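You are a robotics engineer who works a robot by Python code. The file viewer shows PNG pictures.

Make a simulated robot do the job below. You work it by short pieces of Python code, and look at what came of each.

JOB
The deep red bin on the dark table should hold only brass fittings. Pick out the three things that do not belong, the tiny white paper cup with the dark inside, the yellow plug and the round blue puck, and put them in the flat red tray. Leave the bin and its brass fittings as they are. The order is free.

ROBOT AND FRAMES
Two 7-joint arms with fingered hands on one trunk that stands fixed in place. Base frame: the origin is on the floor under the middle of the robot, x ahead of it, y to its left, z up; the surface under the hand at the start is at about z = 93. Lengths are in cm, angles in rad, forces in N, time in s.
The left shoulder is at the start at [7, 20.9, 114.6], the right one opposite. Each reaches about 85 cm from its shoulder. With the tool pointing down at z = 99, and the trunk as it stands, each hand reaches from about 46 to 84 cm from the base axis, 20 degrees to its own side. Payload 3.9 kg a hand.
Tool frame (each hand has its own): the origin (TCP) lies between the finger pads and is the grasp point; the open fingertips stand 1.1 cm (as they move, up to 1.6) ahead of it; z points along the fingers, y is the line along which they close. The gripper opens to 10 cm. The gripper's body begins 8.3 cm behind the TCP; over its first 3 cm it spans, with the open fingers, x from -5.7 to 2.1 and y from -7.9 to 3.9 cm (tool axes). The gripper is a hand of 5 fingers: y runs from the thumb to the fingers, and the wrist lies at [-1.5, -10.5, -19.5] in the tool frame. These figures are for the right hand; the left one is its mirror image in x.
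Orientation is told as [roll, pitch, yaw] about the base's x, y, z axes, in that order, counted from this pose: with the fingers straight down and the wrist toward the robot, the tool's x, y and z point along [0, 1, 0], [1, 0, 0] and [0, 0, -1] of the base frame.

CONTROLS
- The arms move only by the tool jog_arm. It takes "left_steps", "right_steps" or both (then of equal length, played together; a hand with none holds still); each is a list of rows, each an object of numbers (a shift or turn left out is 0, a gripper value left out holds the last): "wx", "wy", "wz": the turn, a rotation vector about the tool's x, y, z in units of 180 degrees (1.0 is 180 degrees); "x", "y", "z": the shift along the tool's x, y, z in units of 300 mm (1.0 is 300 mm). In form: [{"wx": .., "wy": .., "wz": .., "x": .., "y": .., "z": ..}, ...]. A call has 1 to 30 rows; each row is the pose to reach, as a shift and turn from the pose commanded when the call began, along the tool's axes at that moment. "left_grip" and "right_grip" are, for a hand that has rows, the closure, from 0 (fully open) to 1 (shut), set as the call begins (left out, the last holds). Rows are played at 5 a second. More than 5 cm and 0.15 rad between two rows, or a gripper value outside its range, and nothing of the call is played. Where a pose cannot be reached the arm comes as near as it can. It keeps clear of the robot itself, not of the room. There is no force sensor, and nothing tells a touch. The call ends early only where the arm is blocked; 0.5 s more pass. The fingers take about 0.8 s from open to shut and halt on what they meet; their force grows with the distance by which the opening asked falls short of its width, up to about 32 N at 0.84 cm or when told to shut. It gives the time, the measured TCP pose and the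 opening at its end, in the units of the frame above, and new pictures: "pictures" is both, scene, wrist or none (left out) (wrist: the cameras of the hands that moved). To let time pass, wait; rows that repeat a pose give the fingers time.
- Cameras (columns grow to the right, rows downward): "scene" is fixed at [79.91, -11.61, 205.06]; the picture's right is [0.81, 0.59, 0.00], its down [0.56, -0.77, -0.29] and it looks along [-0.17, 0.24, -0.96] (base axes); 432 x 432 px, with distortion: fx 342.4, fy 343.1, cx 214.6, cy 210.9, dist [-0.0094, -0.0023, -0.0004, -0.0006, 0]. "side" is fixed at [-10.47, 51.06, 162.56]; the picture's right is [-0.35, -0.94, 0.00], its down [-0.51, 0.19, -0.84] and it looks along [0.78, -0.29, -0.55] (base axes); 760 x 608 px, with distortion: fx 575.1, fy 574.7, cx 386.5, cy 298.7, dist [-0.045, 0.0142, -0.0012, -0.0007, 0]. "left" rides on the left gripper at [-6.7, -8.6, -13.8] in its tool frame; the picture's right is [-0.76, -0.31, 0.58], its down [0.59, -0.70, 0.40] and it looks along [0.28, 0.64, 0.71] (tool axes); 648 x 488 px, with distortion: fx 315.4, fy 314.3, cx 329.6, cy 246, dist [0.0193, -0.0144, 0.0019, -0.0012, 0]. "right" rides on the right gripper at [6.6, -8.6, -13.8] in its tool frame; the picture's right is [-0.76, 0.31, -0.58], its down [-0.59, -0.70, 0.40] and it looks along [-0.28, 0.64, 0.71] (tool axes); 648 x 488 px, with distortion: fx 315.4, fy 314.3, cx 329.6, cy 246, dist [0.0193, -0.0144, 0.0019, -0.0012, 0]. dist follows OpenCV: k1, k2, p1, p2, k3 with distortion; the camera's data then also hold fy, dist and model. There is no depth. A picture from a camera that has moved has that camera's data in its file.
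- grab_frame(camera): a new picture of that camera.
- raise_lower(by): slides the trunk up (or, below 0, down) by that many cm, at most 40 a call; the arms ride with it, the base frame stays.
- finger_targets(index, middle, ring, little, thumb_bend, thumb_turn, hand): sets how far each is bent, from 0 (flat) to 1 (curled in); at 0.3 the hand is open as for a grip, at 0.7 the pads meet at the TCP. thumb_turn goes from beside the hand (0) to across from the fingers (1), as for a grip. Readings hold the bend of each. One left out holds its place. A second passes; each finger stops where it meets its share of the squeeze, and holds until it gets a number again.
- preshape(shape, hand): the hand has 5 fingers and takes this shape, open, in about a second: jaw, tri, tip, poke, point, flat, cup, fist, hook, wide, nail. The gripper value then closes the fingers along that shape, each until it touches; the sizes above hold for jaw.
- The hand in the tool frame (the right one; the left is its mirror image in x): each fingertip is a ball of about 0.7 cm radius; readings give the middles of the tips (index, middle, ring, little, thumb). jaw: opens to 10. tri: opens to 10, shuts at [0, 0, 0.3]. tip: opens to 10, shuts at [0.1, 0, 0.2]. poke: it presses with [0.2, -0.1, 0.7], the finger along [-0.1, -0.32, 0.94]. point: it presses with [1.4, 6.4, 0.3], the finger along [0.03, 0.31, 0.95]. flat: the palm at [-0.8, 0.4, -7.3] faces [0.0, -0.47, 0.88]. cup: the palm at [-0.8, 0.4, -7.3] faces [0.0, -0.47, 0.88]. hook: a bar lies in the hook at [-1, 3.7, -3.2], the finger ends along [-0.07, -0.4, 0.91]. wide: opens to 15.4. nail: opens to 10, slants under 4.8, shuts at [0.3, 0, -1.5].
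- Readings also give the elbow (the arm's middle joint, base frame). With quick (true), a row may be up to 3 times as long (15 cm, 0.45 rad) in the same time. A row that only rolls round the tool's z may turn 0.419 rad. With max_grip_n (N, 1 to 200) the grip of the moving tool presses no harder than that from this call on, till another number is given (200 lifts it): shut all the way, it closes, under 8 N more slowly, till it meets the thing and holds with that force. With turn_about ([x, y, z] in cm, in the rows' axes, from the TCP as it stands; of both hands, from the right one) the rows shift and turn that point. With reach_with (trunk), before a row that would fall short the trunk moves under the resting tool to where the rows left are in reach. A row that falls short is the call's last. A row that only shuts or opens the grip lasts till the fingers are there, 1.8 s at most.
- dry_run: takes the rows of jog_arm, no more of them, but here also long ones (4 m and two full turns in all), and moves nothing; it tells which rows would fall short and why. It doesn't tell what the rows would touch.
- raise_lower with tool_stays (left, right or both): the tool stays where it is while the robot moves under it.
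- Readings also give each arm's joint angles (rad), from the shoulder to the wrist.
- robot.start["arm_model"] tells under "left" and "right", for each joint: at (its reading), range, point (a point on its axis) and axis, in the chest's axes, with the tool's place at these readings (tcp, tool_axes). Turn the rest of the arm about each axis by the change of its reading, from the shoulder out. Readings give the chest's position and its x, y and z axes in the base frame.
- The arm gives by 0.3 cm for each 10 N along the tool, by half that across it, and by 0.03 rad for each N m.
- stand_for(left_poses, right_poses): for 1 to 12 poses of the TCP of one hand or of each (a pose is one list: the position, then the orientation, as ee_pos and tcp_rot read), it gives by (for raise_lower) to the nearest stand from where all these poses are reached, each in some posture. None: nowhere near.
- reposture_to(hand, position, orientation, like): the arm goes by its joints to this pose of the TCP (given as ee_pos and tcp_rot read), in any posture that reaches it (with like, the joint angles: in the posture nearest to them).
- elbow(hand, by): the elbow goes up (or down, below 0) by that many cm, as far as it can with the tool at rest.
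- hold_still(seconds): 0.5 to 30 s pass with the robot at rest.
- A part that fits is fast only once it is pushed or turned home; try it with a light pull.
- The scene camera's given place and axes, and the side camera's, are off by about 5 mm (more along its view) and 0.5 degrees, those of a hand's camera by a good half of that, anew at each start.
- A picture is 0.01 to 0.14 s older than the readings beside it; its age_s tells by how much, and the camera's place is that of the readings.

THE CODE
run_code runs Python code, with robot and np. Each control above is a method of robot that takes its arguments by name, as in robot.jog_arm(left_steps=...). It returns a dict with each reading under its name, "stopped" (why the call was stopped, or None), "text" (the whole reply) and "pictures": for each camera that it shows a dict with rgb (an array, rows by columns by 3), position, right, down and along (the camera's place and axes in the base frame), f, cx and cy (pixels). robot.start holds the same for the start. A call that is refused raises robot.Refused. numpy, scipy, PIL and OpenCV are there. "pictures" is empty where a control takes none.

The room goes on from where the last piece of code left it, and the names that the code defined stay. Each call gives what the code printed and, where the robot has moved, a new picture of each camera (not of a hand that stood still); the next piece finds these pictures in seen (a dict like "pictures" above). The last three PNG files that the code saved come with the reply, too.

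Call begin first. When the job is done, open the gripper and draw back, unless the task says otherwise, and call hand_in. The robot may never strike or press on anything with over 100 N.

Request:
begin()

```text
The code runs in /workdir/runs/start0.
time_s: 0.0
left_ee_pos: [28.07, 41.14, 123.5]
left_tcp_rot: [-0.001, -0.003, 0.482]
left_opening: 9.96
left_shape: jaw
left_bend: [0.3, 0.3, 0.3, 0.3, 0.3, 0.98]
left_fingertips: [[-0.61, 5.5, -0.1], [1.11, 5.73, 0.4], [2.77, 5.82, 0.04], [4.26, 5.25, -2.1], [0.0, -5.78, 0.27]]
left_joint angles: [1.719, 1.826, 2.517, 2.168, -0.234, -2.779, 1.965]
left_elbow: [1.02, 49.19, 116.04]
right_ee_pos: [43.29, 0.13, 122.19]
right_tcp_rot: [-0.001, -0.004, 0.481]
right_opening: 9.99
right_shape: jaw
right_bend: [0.3, 0.3, 0.3, 0.3, 0.3, 0.98]
right_fingertips: [[0.61, 5.54, -0.02], [-1.15, 5.71, 0.46], [-2.84, 5.71, -0.02], [-4.3, 5.29, -2.16], [0.01, -5.8, 0.2]]
right_joint angles: [2.609, 0.654, 1.285, 1.899, 1.614, 1.421, -2.796]
right_elbow: [20.13, -36.29, 135.52]
trunk travel left (down, up): [-78.8, 5.2]
chest position: [-0.07, 0.03, 114.65]
chest axes: [[1.0, 0.0, 0.0], [0.0, 1.0, 0.0], [0.0, 0.0, 1.0]]
at 0 s; pictures: scene, right, left, side
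```

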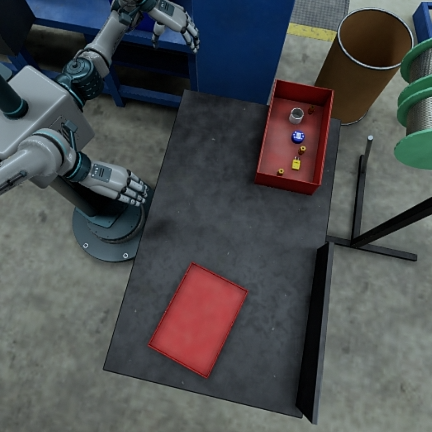

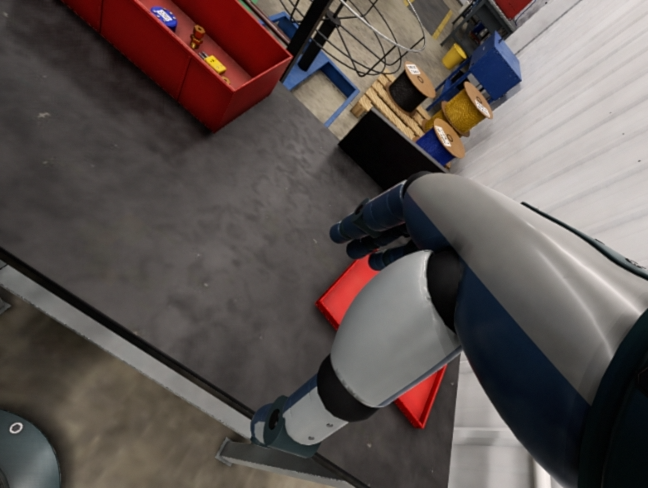

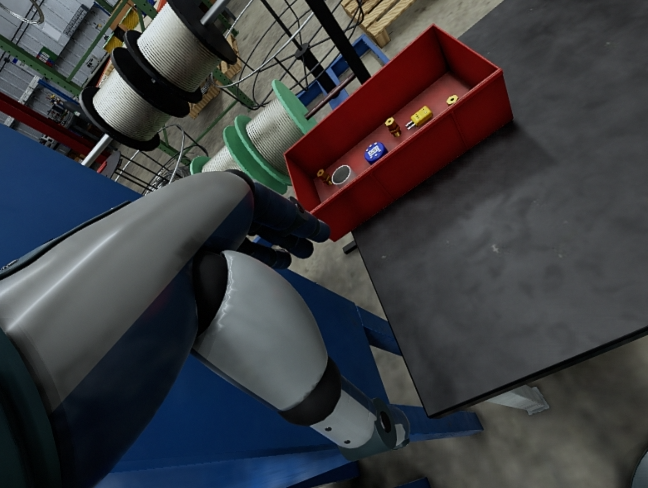

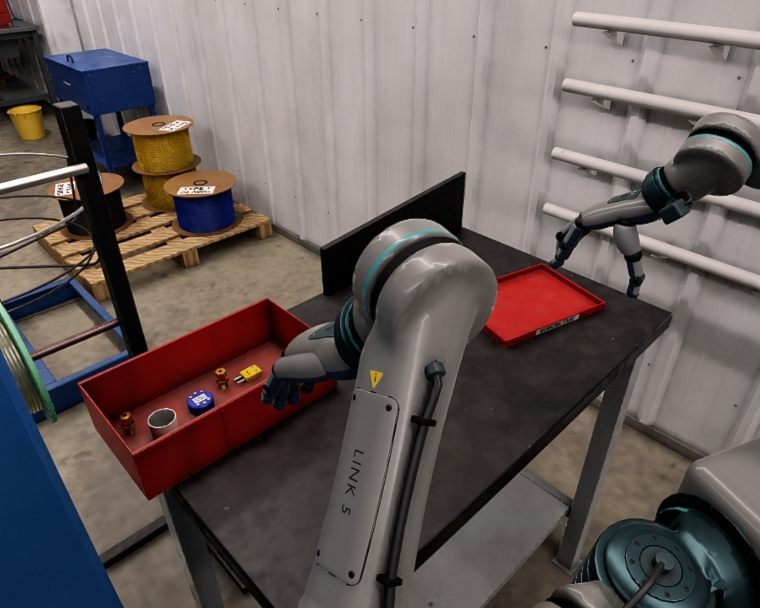

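```python
import numpy as np, cv2, json
from PIL import Image
S=robot.start
print(S.keys())
for k,v in S['pictures'].items():
    print(k,{a:(b if a!='rgb' else b.shape) for a,b in v.items()})
print(json.dumps(S['arm_model'],default=lambda o:np.asarray(o).tolist()))
def crop(p,box,s,name):
    im=Image.fromarray(np.asarray(p['rgb'] if isinstance(p,dict) else p).astype(np.uint8)).crop(box)
    im=im.resize((int(im.width*s),int(im.height*s)),Image.BICUBIC); im.save(name)
P=S['pictures']
crop(P['scene'],(240,65,360,205),7,'a.png')
crop(P['side'],(60,280,360,510),4,'b.png')
crop(P['left'],(270,10,530,250),4,'c.png')
```

```text
dict_keys(['stopped', 'text', 'time_s', 'left_ee_pos', 'left_tcp_rot', 'left_opening', 'left_shape', 'left_bend', 'left_fingertips', 'left_joint angles', 'left_elbow', 'right_ee_pos', 'right_tcp_rot', 'right_opening', 'right_shape', 'right_bend', 'right_fingertips', 'right_joint angles', 'right_elbow', 'trunk travel left (down, up)', 'chest position', 'chest axes', 'pictures', 'arm_model'])
scene {'position': array([ 79.91, -11.61, 205.06]), 'right': array([0.8073, 0.5901, 0.    ]), 'down': array([ 0.5639, -0.7714, -0.2948]), 'along': array([-0.174 ,  0.238 , -0.9555]), 'f': 342.4, 'cx': 214.6, 'cy': 210.9, 'fy': 343.1, 'dist': array([-0.0094, -0.0023, -0.0004, -0.0006,  0.    ]), 'model': 'radial', 'age_s': 0.064, 'rgb': (432, 432, 3)}
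right {'position': array([ 32.48,   1.9 , 136.02]), 'right': array([ 0.6214, -0.5307,  0.5764]), 'down': array([-0.3512, -0.8464, -0.4006]), 'along': array([ 0.7004,  0.0465, -0.7123]), 'f': 315.4, 'cx': 329.6, 'cy': 246.0, 'fy': 314.3, 'dist': array([ 0.0193, -0.0144,  0.0019, -0.0012,  0.    ]), 'model': 'radial', 'age_s': 0.04, 'rgb': (488, 648, 3)}
left {'position': array([ 23.61,  31.36, 137.39]), 'right': array([ 0.08  , -0.8109, -0.5796]), 'down': array([-0.8955,  0.1969, -0.3992]), 'along': array([ 0.4379,  0.551 , -0.7104]), 'f': 315.4, 'cx': 329.6, 'cy': 246.0, 'fy': 314.3, 'dist': array([ 0.0193, -0.0144,  0.0019, -0.0012,  0.    ]), 'model': 'radial', 'age_s': 0.032, 'rgb': (488, 648, 3)}
side {'position': array([-10.47,  51.06, 162.56]), 'right': array([-0.3498, -0.9368,  0.    ]), 'down': array([-0.5118,  0.1911, -0.8376]), 'along': array([ 0.7847, -0.293 , -0.5463]), 'f': 575.1, 'cx': 386.5, 'cy': 298.7, 'fy': 574.7, 'dist': array([-0.045 ,  0.0142, -0.0012, -0.0007,  0.    ]), 'model': 'radial', 'age_s': 0.099, 'rgb': (608, 760, 3)}
{"left": {"at": [1.71985, 1.82631, 2.51746, 2.167, -0.23475, -2.77944, 1.96594], "range": [[-1.15192, 2.96706], [-0.40143, 2.56563], [-2.56563, 2.56563], [0.03491, 2.51327], [-2.86234, 2.86234], [-2.86234, 2.86234], [-3.00197, 3.00197]], "point": [[7.0, 13.95, 0.0], [7.0, 20.87, 0.0], [4.84, 29.24, -0.32], [1.1, 49.19, 1.55], [6.64, 47.27, 11.07], [18.17, 37.62, 28.36], [21.11, 39.17, 23.97]], "axis": [[0.0, -1.0, 0.0], [-0.1485, 0.0, 0.9889], [0.2499, -0.9676, 0.0375], [0.8633, 0.2051, -0.4612], [-0.5032, 0.4211, -0.7546], [-0.9867, -0.14, -0.083], [-0.5342, -0.2803, 0.7975]], "slides": [false, false, false, false, false, false, false], "tcp": [28.21, 41.2, 8.88], "tool_axes": [[-0.4636, 0.886, 0.0008], [0.886, 0.4636, 0.0018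], [0.0012, 0.0016, -1.0]]}, "right": {"at": [2.60997, 0.65502, 1.28526, 1.89962, 1.6153, 1.42, -2.79549], "range": [[-1.15192, 2.96706], [-0.40143, 2.56563], [-2.56563, 2.56563], [0.03491, 2.51327], [-2.86234, 2.86234], [-2.86234, 2.86234], [-3.00197, 3.00197]], "point": [[7.0, -13.95, 0.0], [7.0, -20.88, 0.0], [10.47, -26.14, 5.91], [20.18, -36.17, 20.77], [25.93, -27.27, 24.34], [34.64, -6.27, 27.1], [37.58, -4.73, 22.72]], "axis": [[0.0, -1.0, 0.0], [0.862, 0.0, -0.507], [0.4021, -0.6092, 0.6836], [-0.74, 0.2234, 0.6344], [0.3804, 0.9169, 0.1209], [-0.318, 0.7534, -0.5756], [0.5338, 0.2795, -0.7981]], "slides": [false, false, false, false, false, false, false], "tcp": [43.28, -0.04, 7.62], "tool_axes": [[-0.463, 0.8864, 0.0007], [0.8864, 0.463, 0.0009], [0.0005, 0.001, -1.0]]}}
at 0 s; pictures: a.png, b.png, c.png
```

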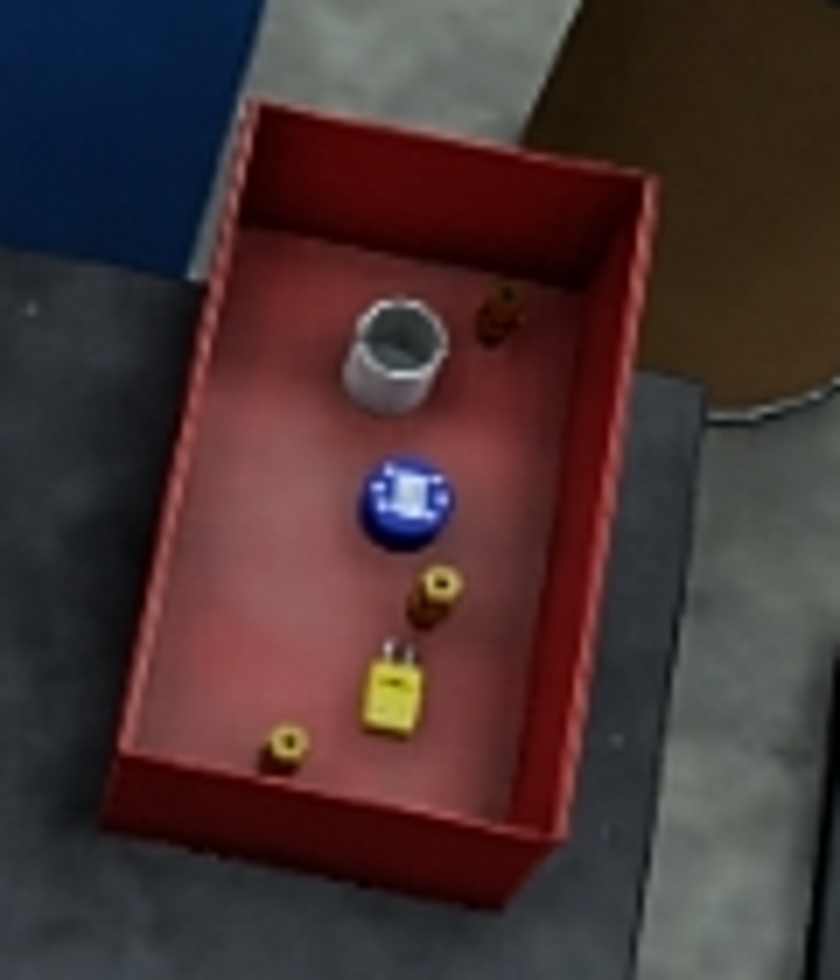

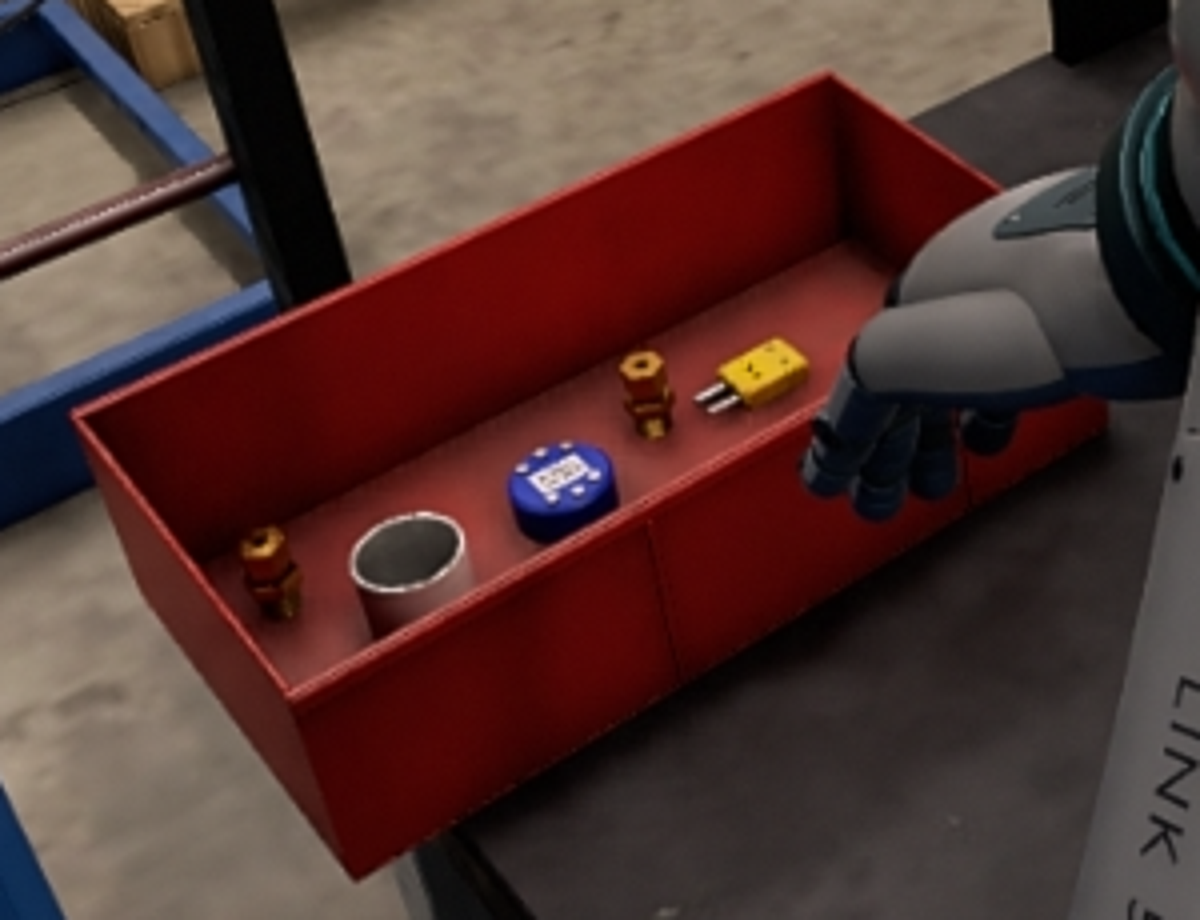

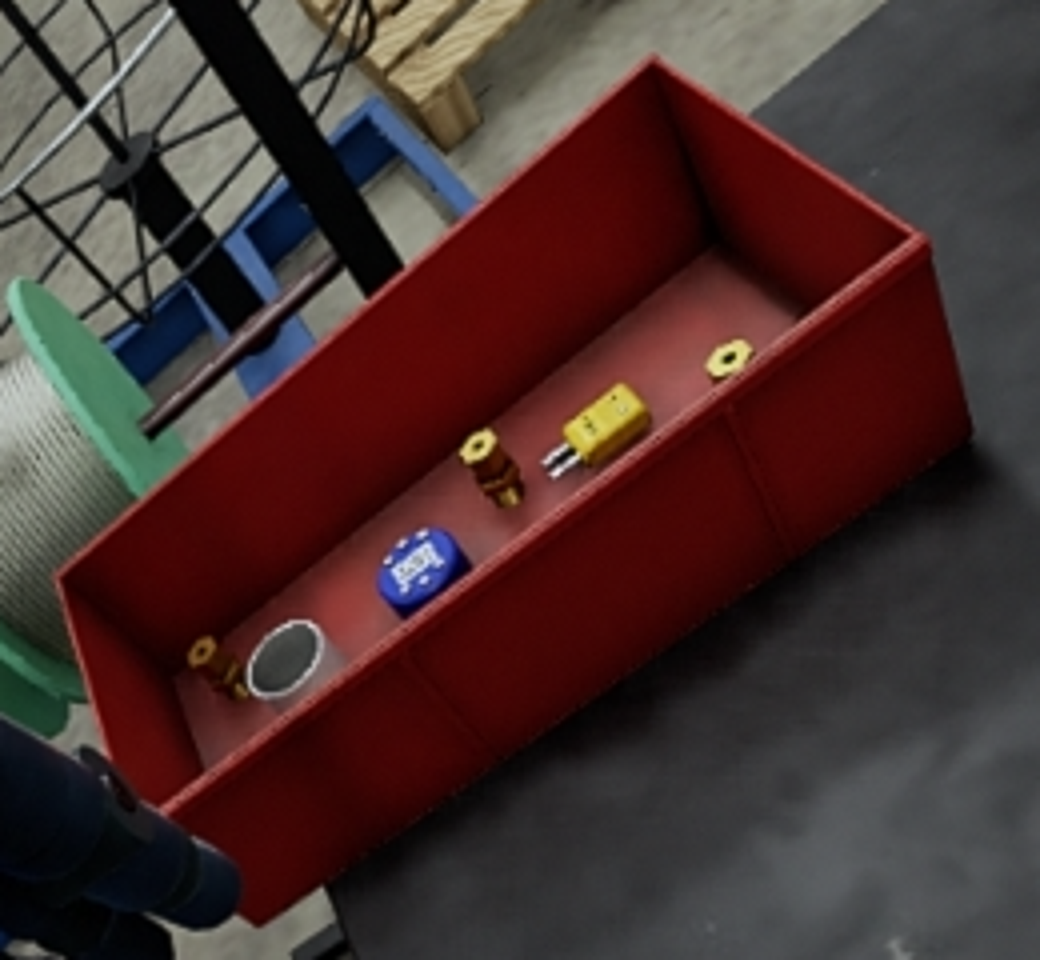

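```python
from scipy.spatial.transform import Rotation as Rot
np.set_printoptions(precision=2,suppress=True,linewidth=150)
def Kof(p): return np.array([[p['f'],0,p['cx']],[0,p.get('fy',p['f']),p['cy']],[0,0,1.]])
def Rof(p): return np.array([p['right'],p['down'],p['along']],float)
def ray(p,uv):
    x=cv2.undistortPoints(np.array([[uv]],float),Kof(p),np.array(p['dist'],float))[0,0]
    d=Rof(p).T@np.array([x[0],x[1],1]); return np.array(p['position'],float),d/np.linalg.norm(d)
def proj(p,X):
    X=np.atleast_2d(np.array(X,float)); Y=(X-p['position'])@Rof(p).T
    u,_=cv2.projectPoints(Y,np.zeros(3),np.zeros(3),Kof(p),np.array(p['dist'],float)); return u[:,0]
def onz(p,uv,z):
    o,d=ray(p,uv); return o+d*(z-o[2])/d[2]
def tri(*obs):
    A=np.zeros((3,3));b=np.zeros(3);rs=[ray(p,uv) for p,uv in obs]
    for o,d in rs:
        M=np.eye(3)-np.outer(d,d);A+=M;b+=M@o
    X=np.linalg.solve(A,b)
    return X,np.array([np.linalg.norm(np.cross(X-o,d)) for o,d in rs])
sc=lambda u,v:(P['scene'],(240+(u+.5)/7-.5,65+(v+.5)/7-.5))
si=lambda u,v:(P['side'],(60+(u+.5)/4-.5,280+(v+.5)/4-.5))
le=lambda u,v:(P['left'],(270+(u+.5)/4-.5,10+(v+.5)/4-.5))
F={'rim_nearL':[sc(250,101),si(293,697),le(165,812)],
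'rim_farL':[sc(657,176),si(76,413),le(57,577)],
'rim_farR':[sc(563,838),si(829,71),le(654,56)],
'rim_nearR':[sc(122,750),le(925,235)],
'bot_nearR':[sc(102,826),si(1108,428),le(972,437)],
'bot_nearL':[si(357,881),le(258,926)],
'floor_farR':[si(848,240),le(714,246)],
'floor_farL':[sc(583,292),le(178,678)],
'cup':[sc(401,337),si(408,551),le(286,659)],
'puck':[sc(409,494),si(559,473),le(417,565)],
'plug':[sc(394,692),si(763,364),le(603,417)],
'f1':[sc(507,295),si(261,541),le(203,652)],
'f2':[sc(441,582),si(642,364),le(478,445)],
'f3':[sc(289,742),le(729,358)]}
T={}
for k,o in F.items():
    X,e=tri(*o);T[k]=X;print(k,X,e)
for nm,uv in [('t1',(192,263)),('t2',(248,291)),('t3',(207,378)),('t4',(148,346))]:
    print(nm,onz(P['scene'],uv,95))
for uv in [(184,90),(103,369),(302,417),(340,120)]: print('table',onz(P['scene'],uv,93))
print(tri((P['scene'],(103,369)),(P['side'],(672,314))))
crop(P['scene'],(130,230,350,432),4,'a.png')
crop(P['side'],(440,230,700,380),4,'b.png')
```

```text
rim_nearL [ 50.95  63.88 103.84] [1.28 0.85 1.86]
rim_farL [ 69.06  72.58 103.7 ] [0.88 0.44 0.73]
rim_farR [ 83.27  40.05 103.57] [0.49 0.47 0.76]
rim_nearR [ 64.71  31.67 104.3 ] [0.34 0.34]
bot_nearR [64.75 32.12 94.07] [0.33 0.47 0.7 ]
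bot_nearL [51.91 64.95 92.58] [0.17 0.17]
floor_farR [85.9  40.24 91.51] [0.27 0.27]
floor_farL [68.53 71.53 94.85] [0.79 0.79]
cup [62.79 61.28 98.27] [0.67 0.37 0.81]
puck [67.61 55.29 96.23] [0.54 0.37 0.77]
plug [72.74 45.94 95.51] [0.48 0.45 0.76]
f1 [65.82 66.91 97.88] [0.66 0.36 0.75]
f2 [71.65 51.11 97.9 ] [0.47 0.44 0.73]
f3 [70.12 39.3  98.37] [0.38 0.38]
t1 [64.33 -2.6  95.  ]
t2 [83.85  0.78 95.  ]
t3 [ 88.28 -26.81  95.  ]
t4 [ 68.75 -30.23  95.  ]
table [21.35 48.57 93.  ]
table [ 61.74 -43.59  93.  ]
table [116.88 -19.16  93.  ]
table [76.43 72.63 93.  ]
(array([ 62.28, -42.96,  92.73]), array([0.87, 0.87]))
at 0 s; pictures: a.png, b.png
```

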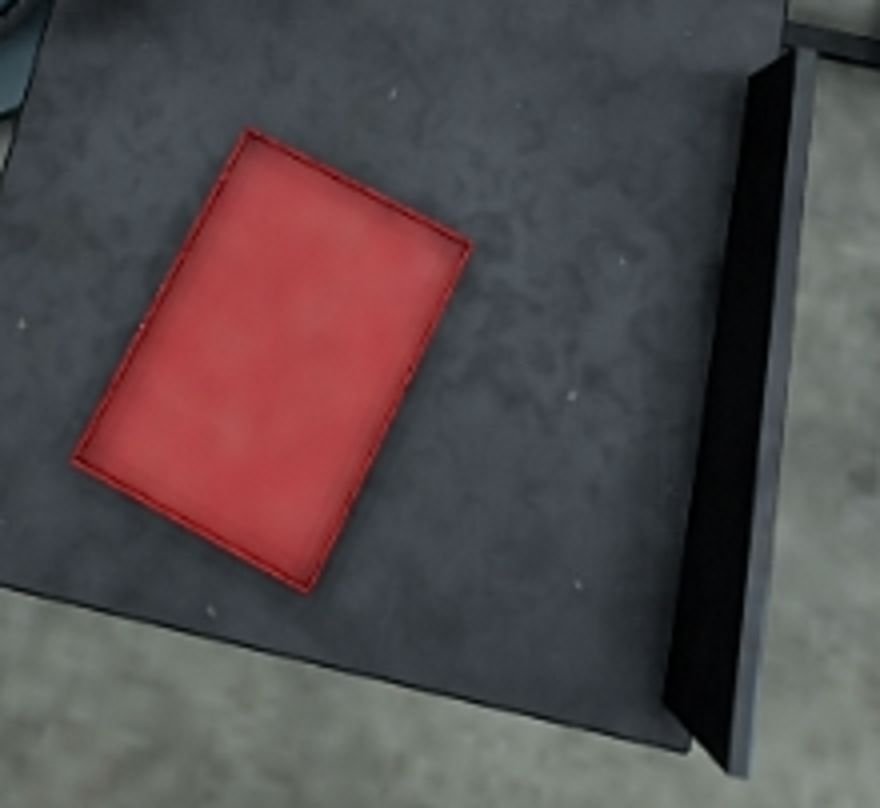

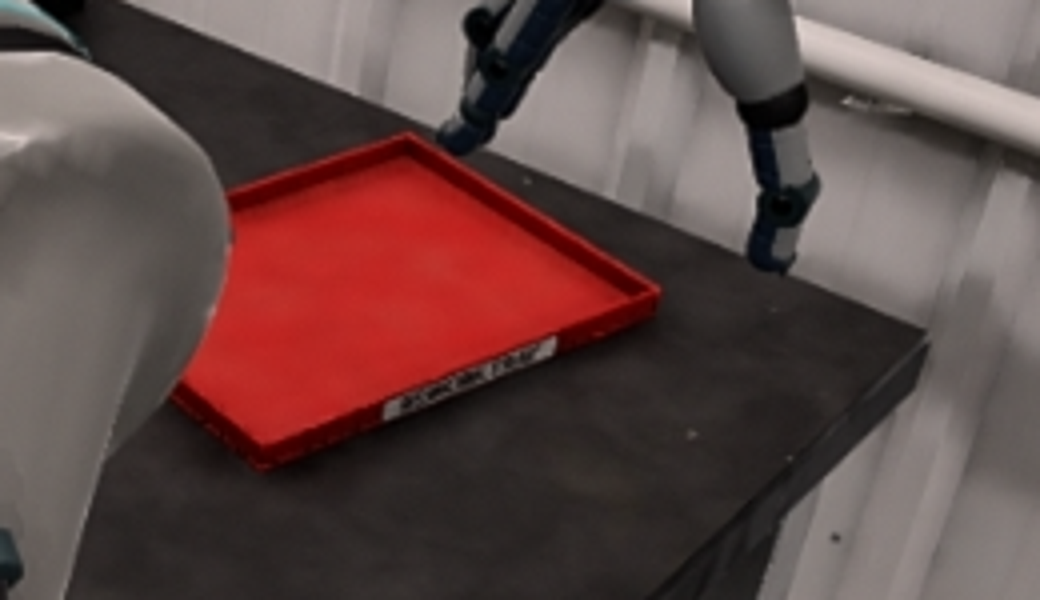

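```python
ims=[]
def rd(r,h='left'):
    print({k:r[k] for k in ['stopped','time_s',h+'_ee_pos',h+'_tcp_rot',h+'_opening',h+'_bend'] if k in r}); print('   tips',r[h+'_fingertips'])
for s in ['tri','tip','nail']:
    r=robot.preshape(shape=s,hand='left'); print(s); rd(r)
    g=robot.grab_frame(camera='left'); ims.append(g['pictures']['left']['rgb'])
    for gp in [0.5,0.7]:
        r=robot.jog_arm(left_steps=[{}],left_grip=gp); rd(r)
    g=robot.grab_frame(camera='left'); ims.append(g['pictures']['left']['rgb'])
Image.fromarray(np.vstack([np.hstack(ims[i:i+2]) for i in (0,2,4)])).save('a.png')
print(r['text'])
```

```text
tri
{'stopped': None, 'time_s': 0.9, 'left_ee_pos': [28.06, 41.13, 123.51], 'left_tcp_rot': [-0.001, -0.003, 0.482], 'left_opening': 9.96, 'left_bend': [0.31, 0.3, 0.9, 0.91, 0.29, 0.98]}
   tips [[-0.86, 5.53, -0.06], [0.89, 5.68, 0.38], [2.46, -1.44, -3.45], [3.4, -1.28, -4.13], [0.0, -5.78, 0.27]]
{'stopped': None, 'time_s': 2.5, 'left_ee_pos': [28.07, 41.13, 123.5], 'left_tcp_rot': [-0.001, -0.003, 0.482], 'left_opening': 5.22, 'left_bend': [0.5, 0.5, 0.94, 0.96, 0.49, 1.0]}
   tips [[-0.81, 3.21, 0.41], [0.86, 3.25, 0.43], [2.44, -1.65, -4.11], [3.28, -1.6, -4.92], [0.04, -3.33, 0.27]]
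{'stopped': None, 'time_s': 3.8, 'left_ee_pos': [28.07, 41.13, 123.5], 'left_tcp_rot': [-0.001, -0.003, 0.482], 'left_opening': 2.68, 'left_bend': [0.57, 0.59, 0.93, 0.96, 0.59, 1.0]}
   tips [[-0.89, 2.23, 0.4], [0.87, 2.1, 0.43], [2.36, -1.55, -4.11], [3.35, -1.49, -4.96], [0.05, -2.08, 0.33]]
tip
{'stopped': None, 'time_s': 4.7, 'left_ee_pos': [28.07, 41.13, 123.5], 'left_tcp_rot': [-0.001, -0.003, 0.482], 'left_opening': 9.95, 'left_bend': [0.31, 0.88, 0.94, 0.96, 0.3, 0.99]}
   tips [[-0.09, 5.52, 0.0], [0.82, -0.99, -2.72], [2.36, -1.55, -4.11], [3.35, -1.49, -4.96], [0.0, -5.85, 0.26]]
{'stopped': None, 'time_s': 7.0, 'left_ee_pos': [28.07, 41.13, 123.5], 'left_tcp_rot': [-0.001, -0.003, 0.482], 'left_opening': 4.79, 'left_bend': [0.49, 0.91, 0.94, 0.96, 0.51, 1.0]}
   tips [[-0.03, 3.17, 0.35], [0.88, -1.12, -3.29], [2.32, -1.69, -4.03], [3.3, -1.62, -4.85], [0.03, -3.32, 0.3]]
{'stopped': None, 'time_s': 8.6, 'left_ee_pos': [28.07, 41.13, 123.5], 'left_tcp_rot': [-0.001, -0.003, 0.482], 'left_opening': 2.98, 'left_bend': [0.59, 0.91, 0.94, 0.96, 0.59, 1.0]}
   tips [[0.07, 2.1, 0.34], [0.96, -1.14, -3.21], [2.32, -1.69, -4.03], [3.3, -1.62, -4.85], [0.09, -2.17, 0.23]]
nail
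{'stopped': None, 'time_s': 9.4, 'left_ee_pos': [28.07, 41.13, 123.5], 'left_tcp_rot': [-0.001, -0.003, 0.482], 'left_opening': 9.91, 'left_bend': [0.31, 0.91, 0.94, 0.96, 0.3, 0.98]}
   tips [[-0.2, 5.48, 0.02], [0.96, -1.14, -3.21], [2.32, -1.69, -4.03], [3.3, -1.62, -4.85], [-0.04, -5.75, 0.33]]
{'stopped': None, 'time_s': 10.9, 'left_ee_pos': [28.07, 41.13, 123.5], 'left_tcp_rot': [-0.001, -0.003, 0.482], 'left_opening': 4.96, 'left_bend': [0.61, 0.92, 0.94, 0.96, 0.41, 1.0]}
   tips [[-0.07, 2.92, -1.2], [0.93, -1.22, -3.43], [2.37, -1.75, -4.15], [3.38, -1.6, -5.04], [0.01, -2.93, -1.25]]
{'stopped': None, 'time_s': 12.2, 'left_ee_pos': [28.07, 41.13, 123.5], 'left_tcp_rot': [-0.001, -0.003, 0.482], 'left_opening': 2.71, 'left_bend': [0.72, 0.92, 0.94, 0.96, 0.48, 1.0]}
   tips [[-0.36, 1.92, -1.49], [0.93, -1.22, -3.43], [2.27, -1.74, -4.15], [3.32, -1.65, -4.88], [-0.12, -2.0, -1.58]]
time_s: 12.2
left_ee_pos: [28.07, 41.13, 123.5]
left_tcp_rot: [-0.001, -0.003, 0.482]
left_opening: 2.71
left_shape: nail
left_bend: [0.72, 0.92, 0.94, 0.96, 0.48, 1.0]
left_fingertips: [[-0.36, 1.92, -1.49], [0.93, -1.22, -3.43], [2.27, -1.74, -4.15], [3.32, -1.65, -4.88], [-0.12, -2.0, -1.58]]
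left_joint angles: [1.719, 1.826, 2.517, 2.168, -0.234, -2.779, 1.965]
left_elbow: [1.02, 49.19, 116.04]
right_ee_pos: [43.29, 0.13, 122.2]
right_tcp_rot: [-0.001, -0.004, 0.481]
right_opening: 9.99
right_shape: jaw
right_bend: [0.3, 0.3, 0.3, 0.3, 0.3, 0.98]
right_fingertips: [[0.61, 5.54, -0.02], [-1.15, 5.71, 0.46], [-2.84, 5.71, -0.02], [-4.3, 5.29, -2.16], [0.01, -5.8, 0.2]]
right_joint angles: [2.609, 0.654, 1.285, 1.899, 1.614, 1.421, -2.796]
right_elbow: [20.13, -36.29, 135.52]
left joints allow a turn about the tool's z of: [1.571, 0.0]
trunk travel left (down, up): [-78.8, 5.2]
chest position: [-0.07, 0.03, 114.65]
chest axes: [[1.0, 0.0, 0.0], [0.0, 1.0, 0.0], [0.0, 0.0, 1.0]]
at 12 s; pictures: scene, left, side, a.png
```

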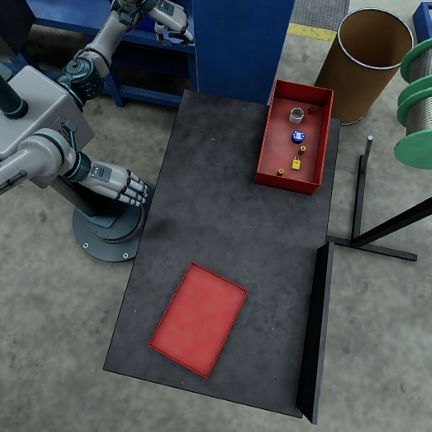

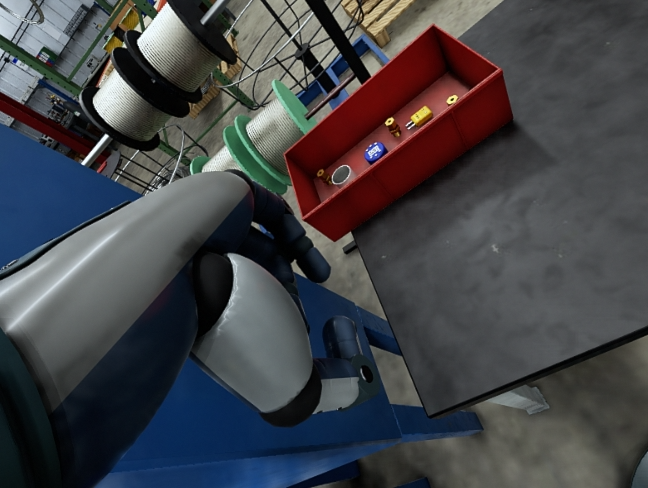

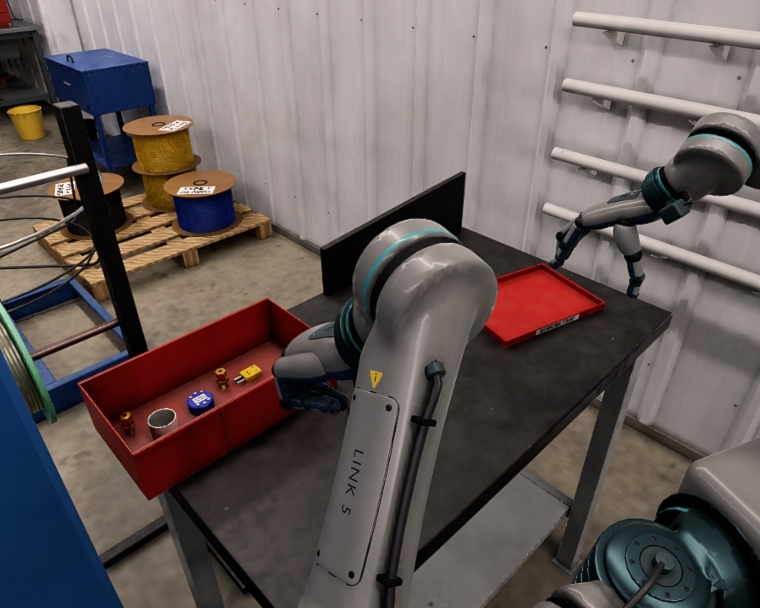

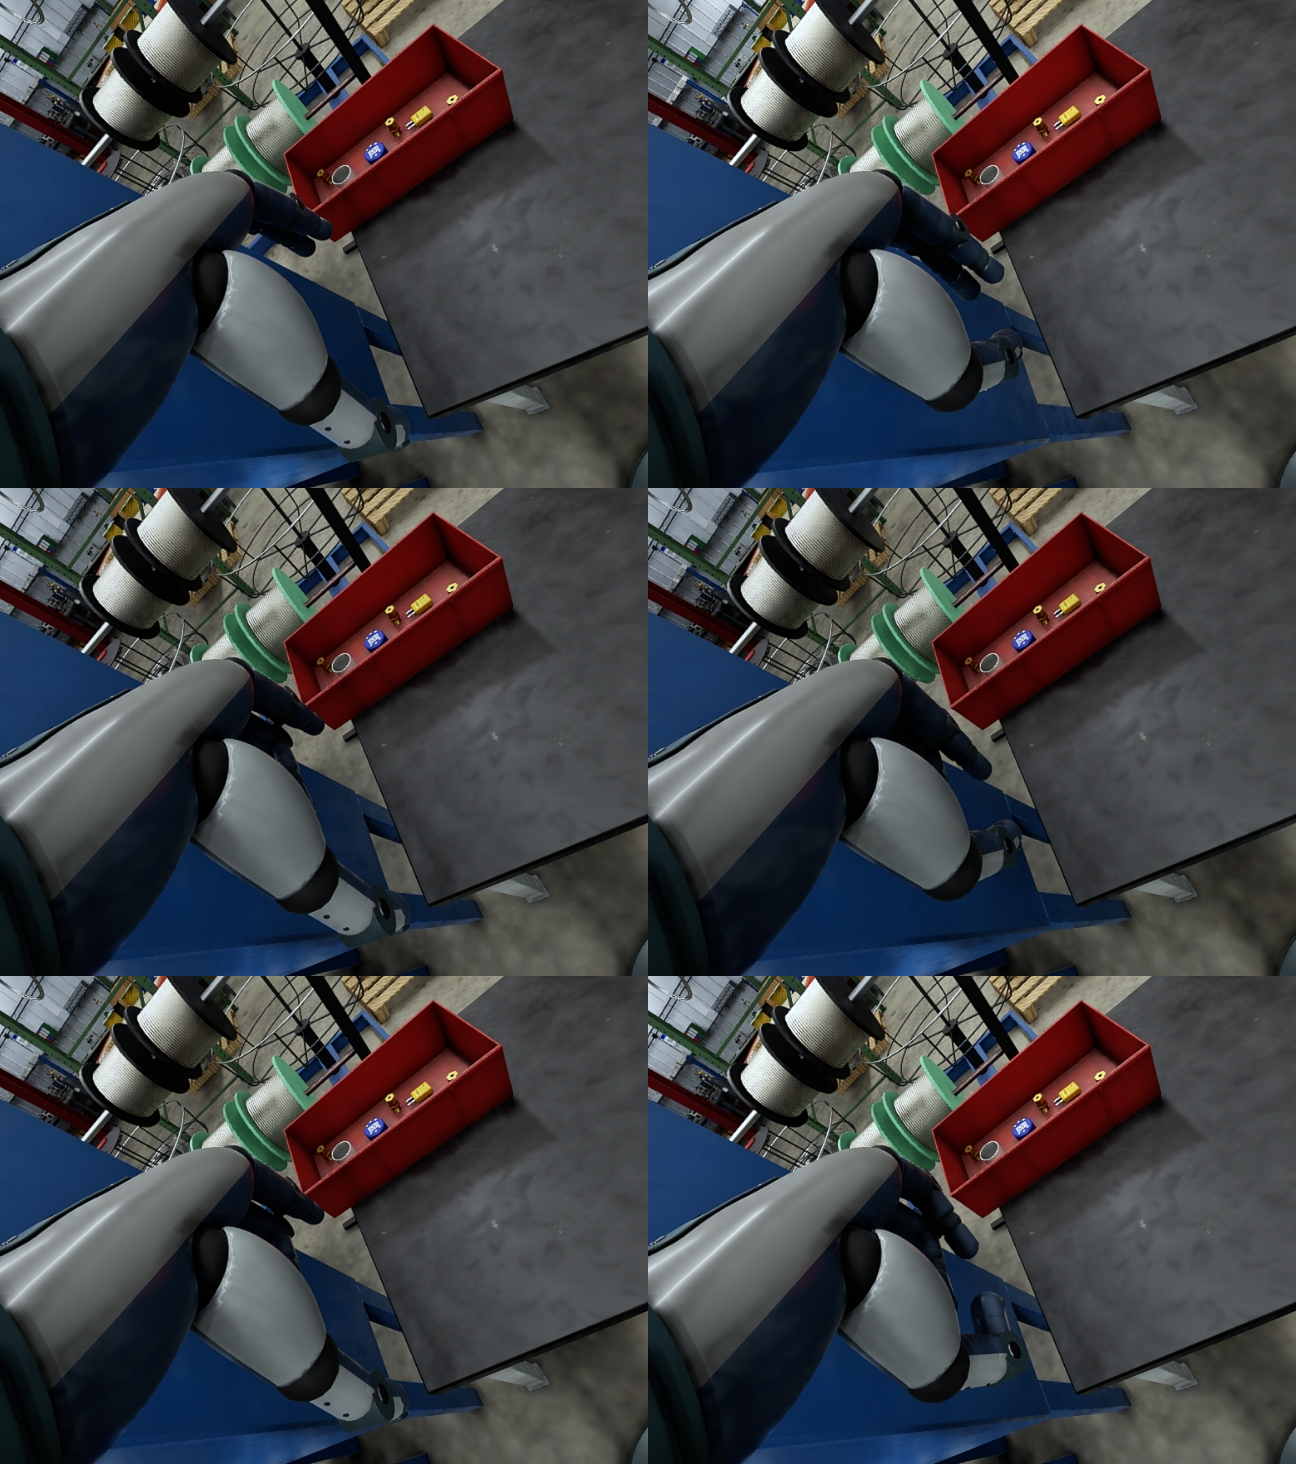

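```python
from scipy.optimize import least_squares
AM=S['arm_model']
R0=np.array([[0,1,0],[1,0,0],[0,0,-1.]]).T
def Rt(rpy): return Rot.from_euler('xyz',rpy).as_matrix()@R0
def rpy(R): return Rot.from_matrix(R@R0.T).as_euler('xyz')
def fk(q,h='left',chest=(-0.07,0.03,114.65)):
    m=AM[h];R=np.eye(3);t=np.zeros(3);pts=[]
    for i in range(7):
        p=np.array(m['point'][i]);a=np.array(m['axis'][i]);a=a/np.linalg.norm(a)
        pts.append(R@p+t+chest)
        Ri=Rot.from_rotvec(a*(q[i]-m['at'][i])).as_matrix()
        t=t+R@(p-Ri@p);R=R@Ri
    U,_,V=np.linalg.svd(np.array(m['tool_axes']).T)
    return R@np.array(m['tcp'])+t+chest,R@(U@V),np.array(pts)
def ik(p,R,q0,h='left',chest=(-0.07,0.03,114.65),w=0.01):
    lo,hi=np.array(AM[h]['range']).T
    def f(q):
        a,b,_=fk(q,h,chest);return np.r_[a-p,30*Rot.from_matrix(b@R.T).as_rotvec(),w*(q-q0)]
    s=least_squares(f,np.clip(q0,lo+.021,hi-.021),bounds=(lo+.02,hi-.02));return s.x,np.linalg.norm(s.fun[:6])
# vertical edges of the cabinet
print('scene right edge');
for uv in [(294,0),(268,100),(197,0),(197,88)]:
    print(uv,[onz(P['scene'],uv,z)[:2] for z in (0,50,93,120)])
for uv in [(0,330),(120,606)]:
    print(uv,[onz(P['side'],uv,z)[:2] for z in (0,50,93,120)])
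rng=np.random.default_rng(0)
for nm,p,yaw in [('cup',[62.8,61.3,96],0.5),('plug',[72.7,45.9,94.5],0.44),('tray',[72,-10,96],-0.45)]:
    print(nm)
    lo,hi=np.array(AM['left']['range']).T
    for i in range(10):
        q0=np.array(S['left_joint angles']) if i==0 else rng.uniform(lo,hi)
        q,e=ik(np.array(p),Rt([0,0,yaw]),q0)
        if e<.3: print(i,q,round(e,2),fk(q)[2][3],fk(q)[2][5])
crop(P['scene'],(0,0,432,216),3,'a.png')
```

```text
scene right edge
(294, 0) [array([ -8.58, 214.16]), array([ 13.  , 159.11]), array([ 31.56, 111.77]), array([43.21, 82.04])]
(268, 100) [array([ 24.99, 126.62]), array([38.38, 92.91]), array([49.9 , 63.93]), array([57.13, 45.73])]
(197, 0) [array([-69.35, 169.5 ]), array([-32.95, 125.34]), array([-1.65, 87.36]), array([18.  , 63.52])]
(197, 88) [array([-20.86, 105.23]), array([ 3.71, 76.74]), array([24.84, 52.24]), array([38.11, 36.86])]
(0, 330) [array([262.23, 149.16]), array([178.36, 118.99]), array([106.22,  93.04]), array([60.93, 76.74])]
(120, 606) [array([98.07, 92.21]), array([64.69, 79.56]), array([35.98, 68.67]), array([17.95, 61.83])]
cup
0 [ 1.3   1.14  2.06  0.91 -1.62 -1.25  0.61] 0.0 [ 21.27  45.95 112.16] [ 52.85  57.58 115.5 ]
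5 [ 1.96  1.11  0.93  0.91 -1.19 -0.96  0.56] 0.0 [ 21.33  45.72 118.63] [ 52.85  57.58 115.5 ]
9 [ 1.07  0.45 -2.55  0.91 -2.81 -1.63  0.19] 0.0 [ 30.16  35.   104.6 ] [ 52.85  57.58 115.5 ]
plug
0 [ 1.42  0.8   1.88  0.82 -1.73 -1.25  0.84] 0.0 [ 28.92  39.59 112.18] [ 62.55  42.78 114.  ]
1 [ 2.02  0.54  0.27  0.82  2.2   0.71 -2.92] 0.0 [ 30.86  34.97 122.92] [ 62.54  42.78 113.99]
2 [ 1.85  0.74  0.91  0.82  1.47  0.93 -2.83] 0.0 [ 29.34  38.71 119.07] [ 62.54  42.78 114.  ]
4 [ 1.66  0.81  1.36  0.82 -1.45 -1.09  0.85] 0.0 [ 28.92  39.72 115.91] [ 62.55  42.78 114.  ]
5 [ 2.01  0.26 -0.34  0.81  0.39 -0.63  0.14] 0.0 [ 33.16  29.17 123.75] [ 62.55  42.78 114.  ]
7 [ 1.46  0.81  1.79  0.82  0.79  1.22 -2.97] 0.0 [ 28.87  39.73 112.87] [ 62.54  42.78 113.99]
tray
0 [ 1.53 -0.1   1.72  0.59 -1.57 -1.17  0.6 ] 0.0 [ 35.28  14.99 114.06] [ 63.19  -4.07 115.5 ]
4 [ 1.62 -0.1   1.48  0.59 -1.35 -1.09  0.59] 0.0 [ 35.28  15.04 115.72] [ 63.19  -4.07 115.5 ]
6 [ 1.47 -0.12  1.93  0.59 -1.75 -1.24  0.6 ] 0.0 [ 35.15  14.64 112.71] [ 63.19  -4.07 115.5 ]
7 [ 1.83 -0.2   0.79  0.59 -0.63 -0.87  0.44] 0.0 [ 34.37  13.12 119.73] [ 63.19  -4.07 115.5 ]
at 12 s; pictures: a.png
```

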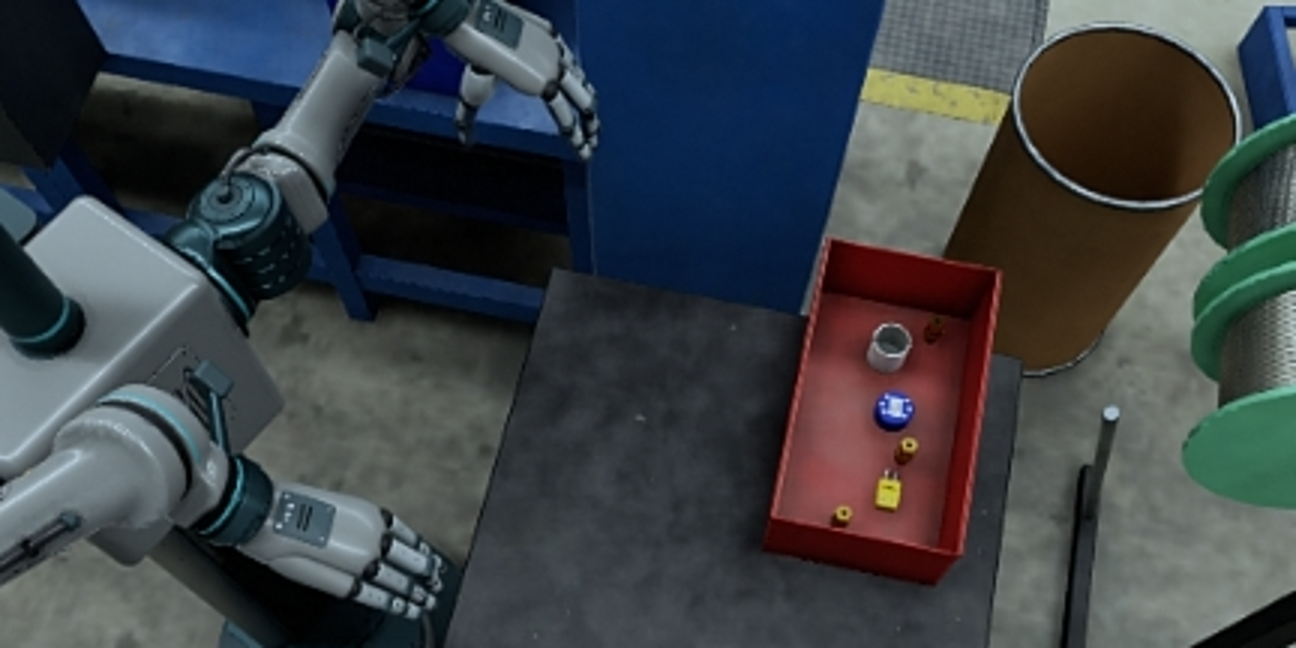

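```python
last=r
def pose(h='left',r=None):
    r=r or last; return np.array(r[h+'_ee_pos'],float),Rt(r[h+'_tcp_rot'])
def rows_to(wps,h='left',step=2.5,astep=0.1):
    p0,Ra=pose(h);rows=[];pa,Rb=p0,Ra
    for p,R in wps:
        p=np.array(p,float);R=Rt(R) if np.shape(R)==(3,) else R
        rv=Rot.from_matrix(Rb.T@R).as_rotvec()
        n=max(1,int(np.ceil(max(np.linalg.norm(p-pa)/step,np.linalg.norm(rv)/astep))))
        for i in range(1,n+1):
            pi=pa+(p-pa)*i/n;Ri=Rb@Rot.from_rotvec(rv*i/n).as_matrix()
            d=Ra.T@(pi-p0)/30;w=Rot.from_matrix(Ra.T@Ri).as_rotvec()/np.pi
            rows.append(dict(x=d[0],y=d[1],z=d[2],wx=w[0],wy=w[1],wz=w[2]))
        pa,Rb=p,R
    return [{k:float(v) for k,v in r.items()} for r in rows]
def st(r,h='left'):
    print(r['stopped'],'t',r['time_s'],'pos',r[h+'_ee_pos'],'rot',r[h+'_tcp_rot'],'open',r[h+'_opening'],'q',r[h+'_joint angles'],'elb',r[h+'_elbow'],'chest',r['chest position'][2])
def go(wps,h='left',step=2.5,astep=0.1,grip=None,**kw):
    global last
    rows=rows_to(wps,h,step,astep)
    assert len(rows)<=30,len(rows)
    a={h+'_steps':rows}
    if grip is not None:a[h+'_grip']=grip
    last=robot.jog_arm(**a,**kw);st(last,h)
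    first=last['text'].split('time_s')[0].strip()
    if first:print('!!',first)
    return last
def dry(wps,h='left',step=4,astep=0.14):
    print(robot.dry_run(**{h+'_steps':rows_to(wps,h,step,astep)})['text'])
def grab(c): return robot.grab_frame(camera=c)['pictures'][c]
dry([([55,50,117],[0,0,0.48]),([65,56,112],[0,0,.48]),([67.6,55.3,95],[0,0,.48])])
dry([([45,-35,122],[0,0,0.2])],'right')
```

```text
every row is in reach
left fingertips at the last pose, as now bent (base frame): [[69.5, 56.0, 96.5], [66.2, 55.6, 98.4], [65.1, 56.7, 99.1], [64.8, 57.6, 99.9], [66.0, 54.3, 96.6]]
right hand would fall short: row 4, 5, 6, 7, 8, 9 (row 4: joint 7 at its end (1 is at the shoulder); short by 1.5 cm and 0.0 rad; another posture of the arm reaches the last pose; with reach_with the robot looks for a place from which the rows are in reach)
right fingertips at the last pose, as now bent (base frame): [[50.3, -33.5, 122.0], [50.8, -35.1, 121.6], [51.1, -36.8, 122.0], [51.1, -38.3, 124.1], [39.3, -36.3, 121.8]]
at 12 s; pictures: scene, side
```

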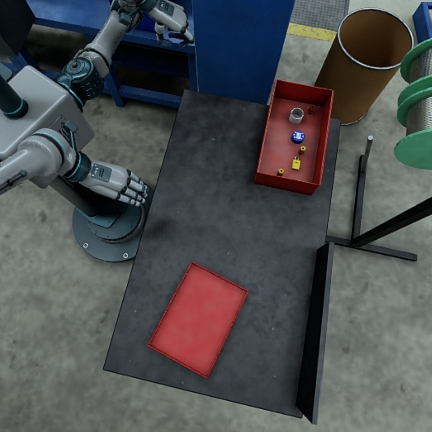

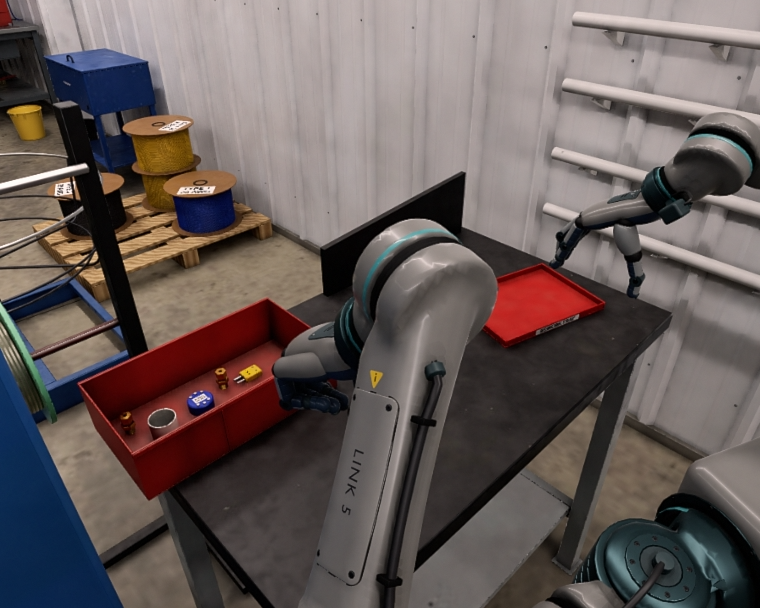

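```python
last=robot.preshape(shape='tri',hand='left')
V=[]
go([([50,52,116],[0,0,0.48])],step=3); V.append(grab('left'))
go([([60,60,112],[0,0,0.48])]); V.append(grab('left'))
crop(V[0],(0,0,648,488),2,'a.png');crop(V[1],(0,0,648,488),2,'b.png')
```

```text
None t 15.6 pos [50.24, 52.16, 116.0] rot [0.0, -0.001, 0.482] open 9.85 q [1.874, 1.485, 1.845, 1.6, -1.244, -1.944, 1.138] elb [11.77, 49.44, 117.18] chest 114.65
None t 17.5 pos [59.9, 59.93, 111.85] rot [0.0, 0.004, 0.48] open 9.85 q [1.826, 1.166, 1.777, 0.955, -1.414, -1.625, 0.712] elb [20.55, 46.22, 118.28] chest 114.16
at 18 s; pictures: scene, left, side, a.png, b.png
```

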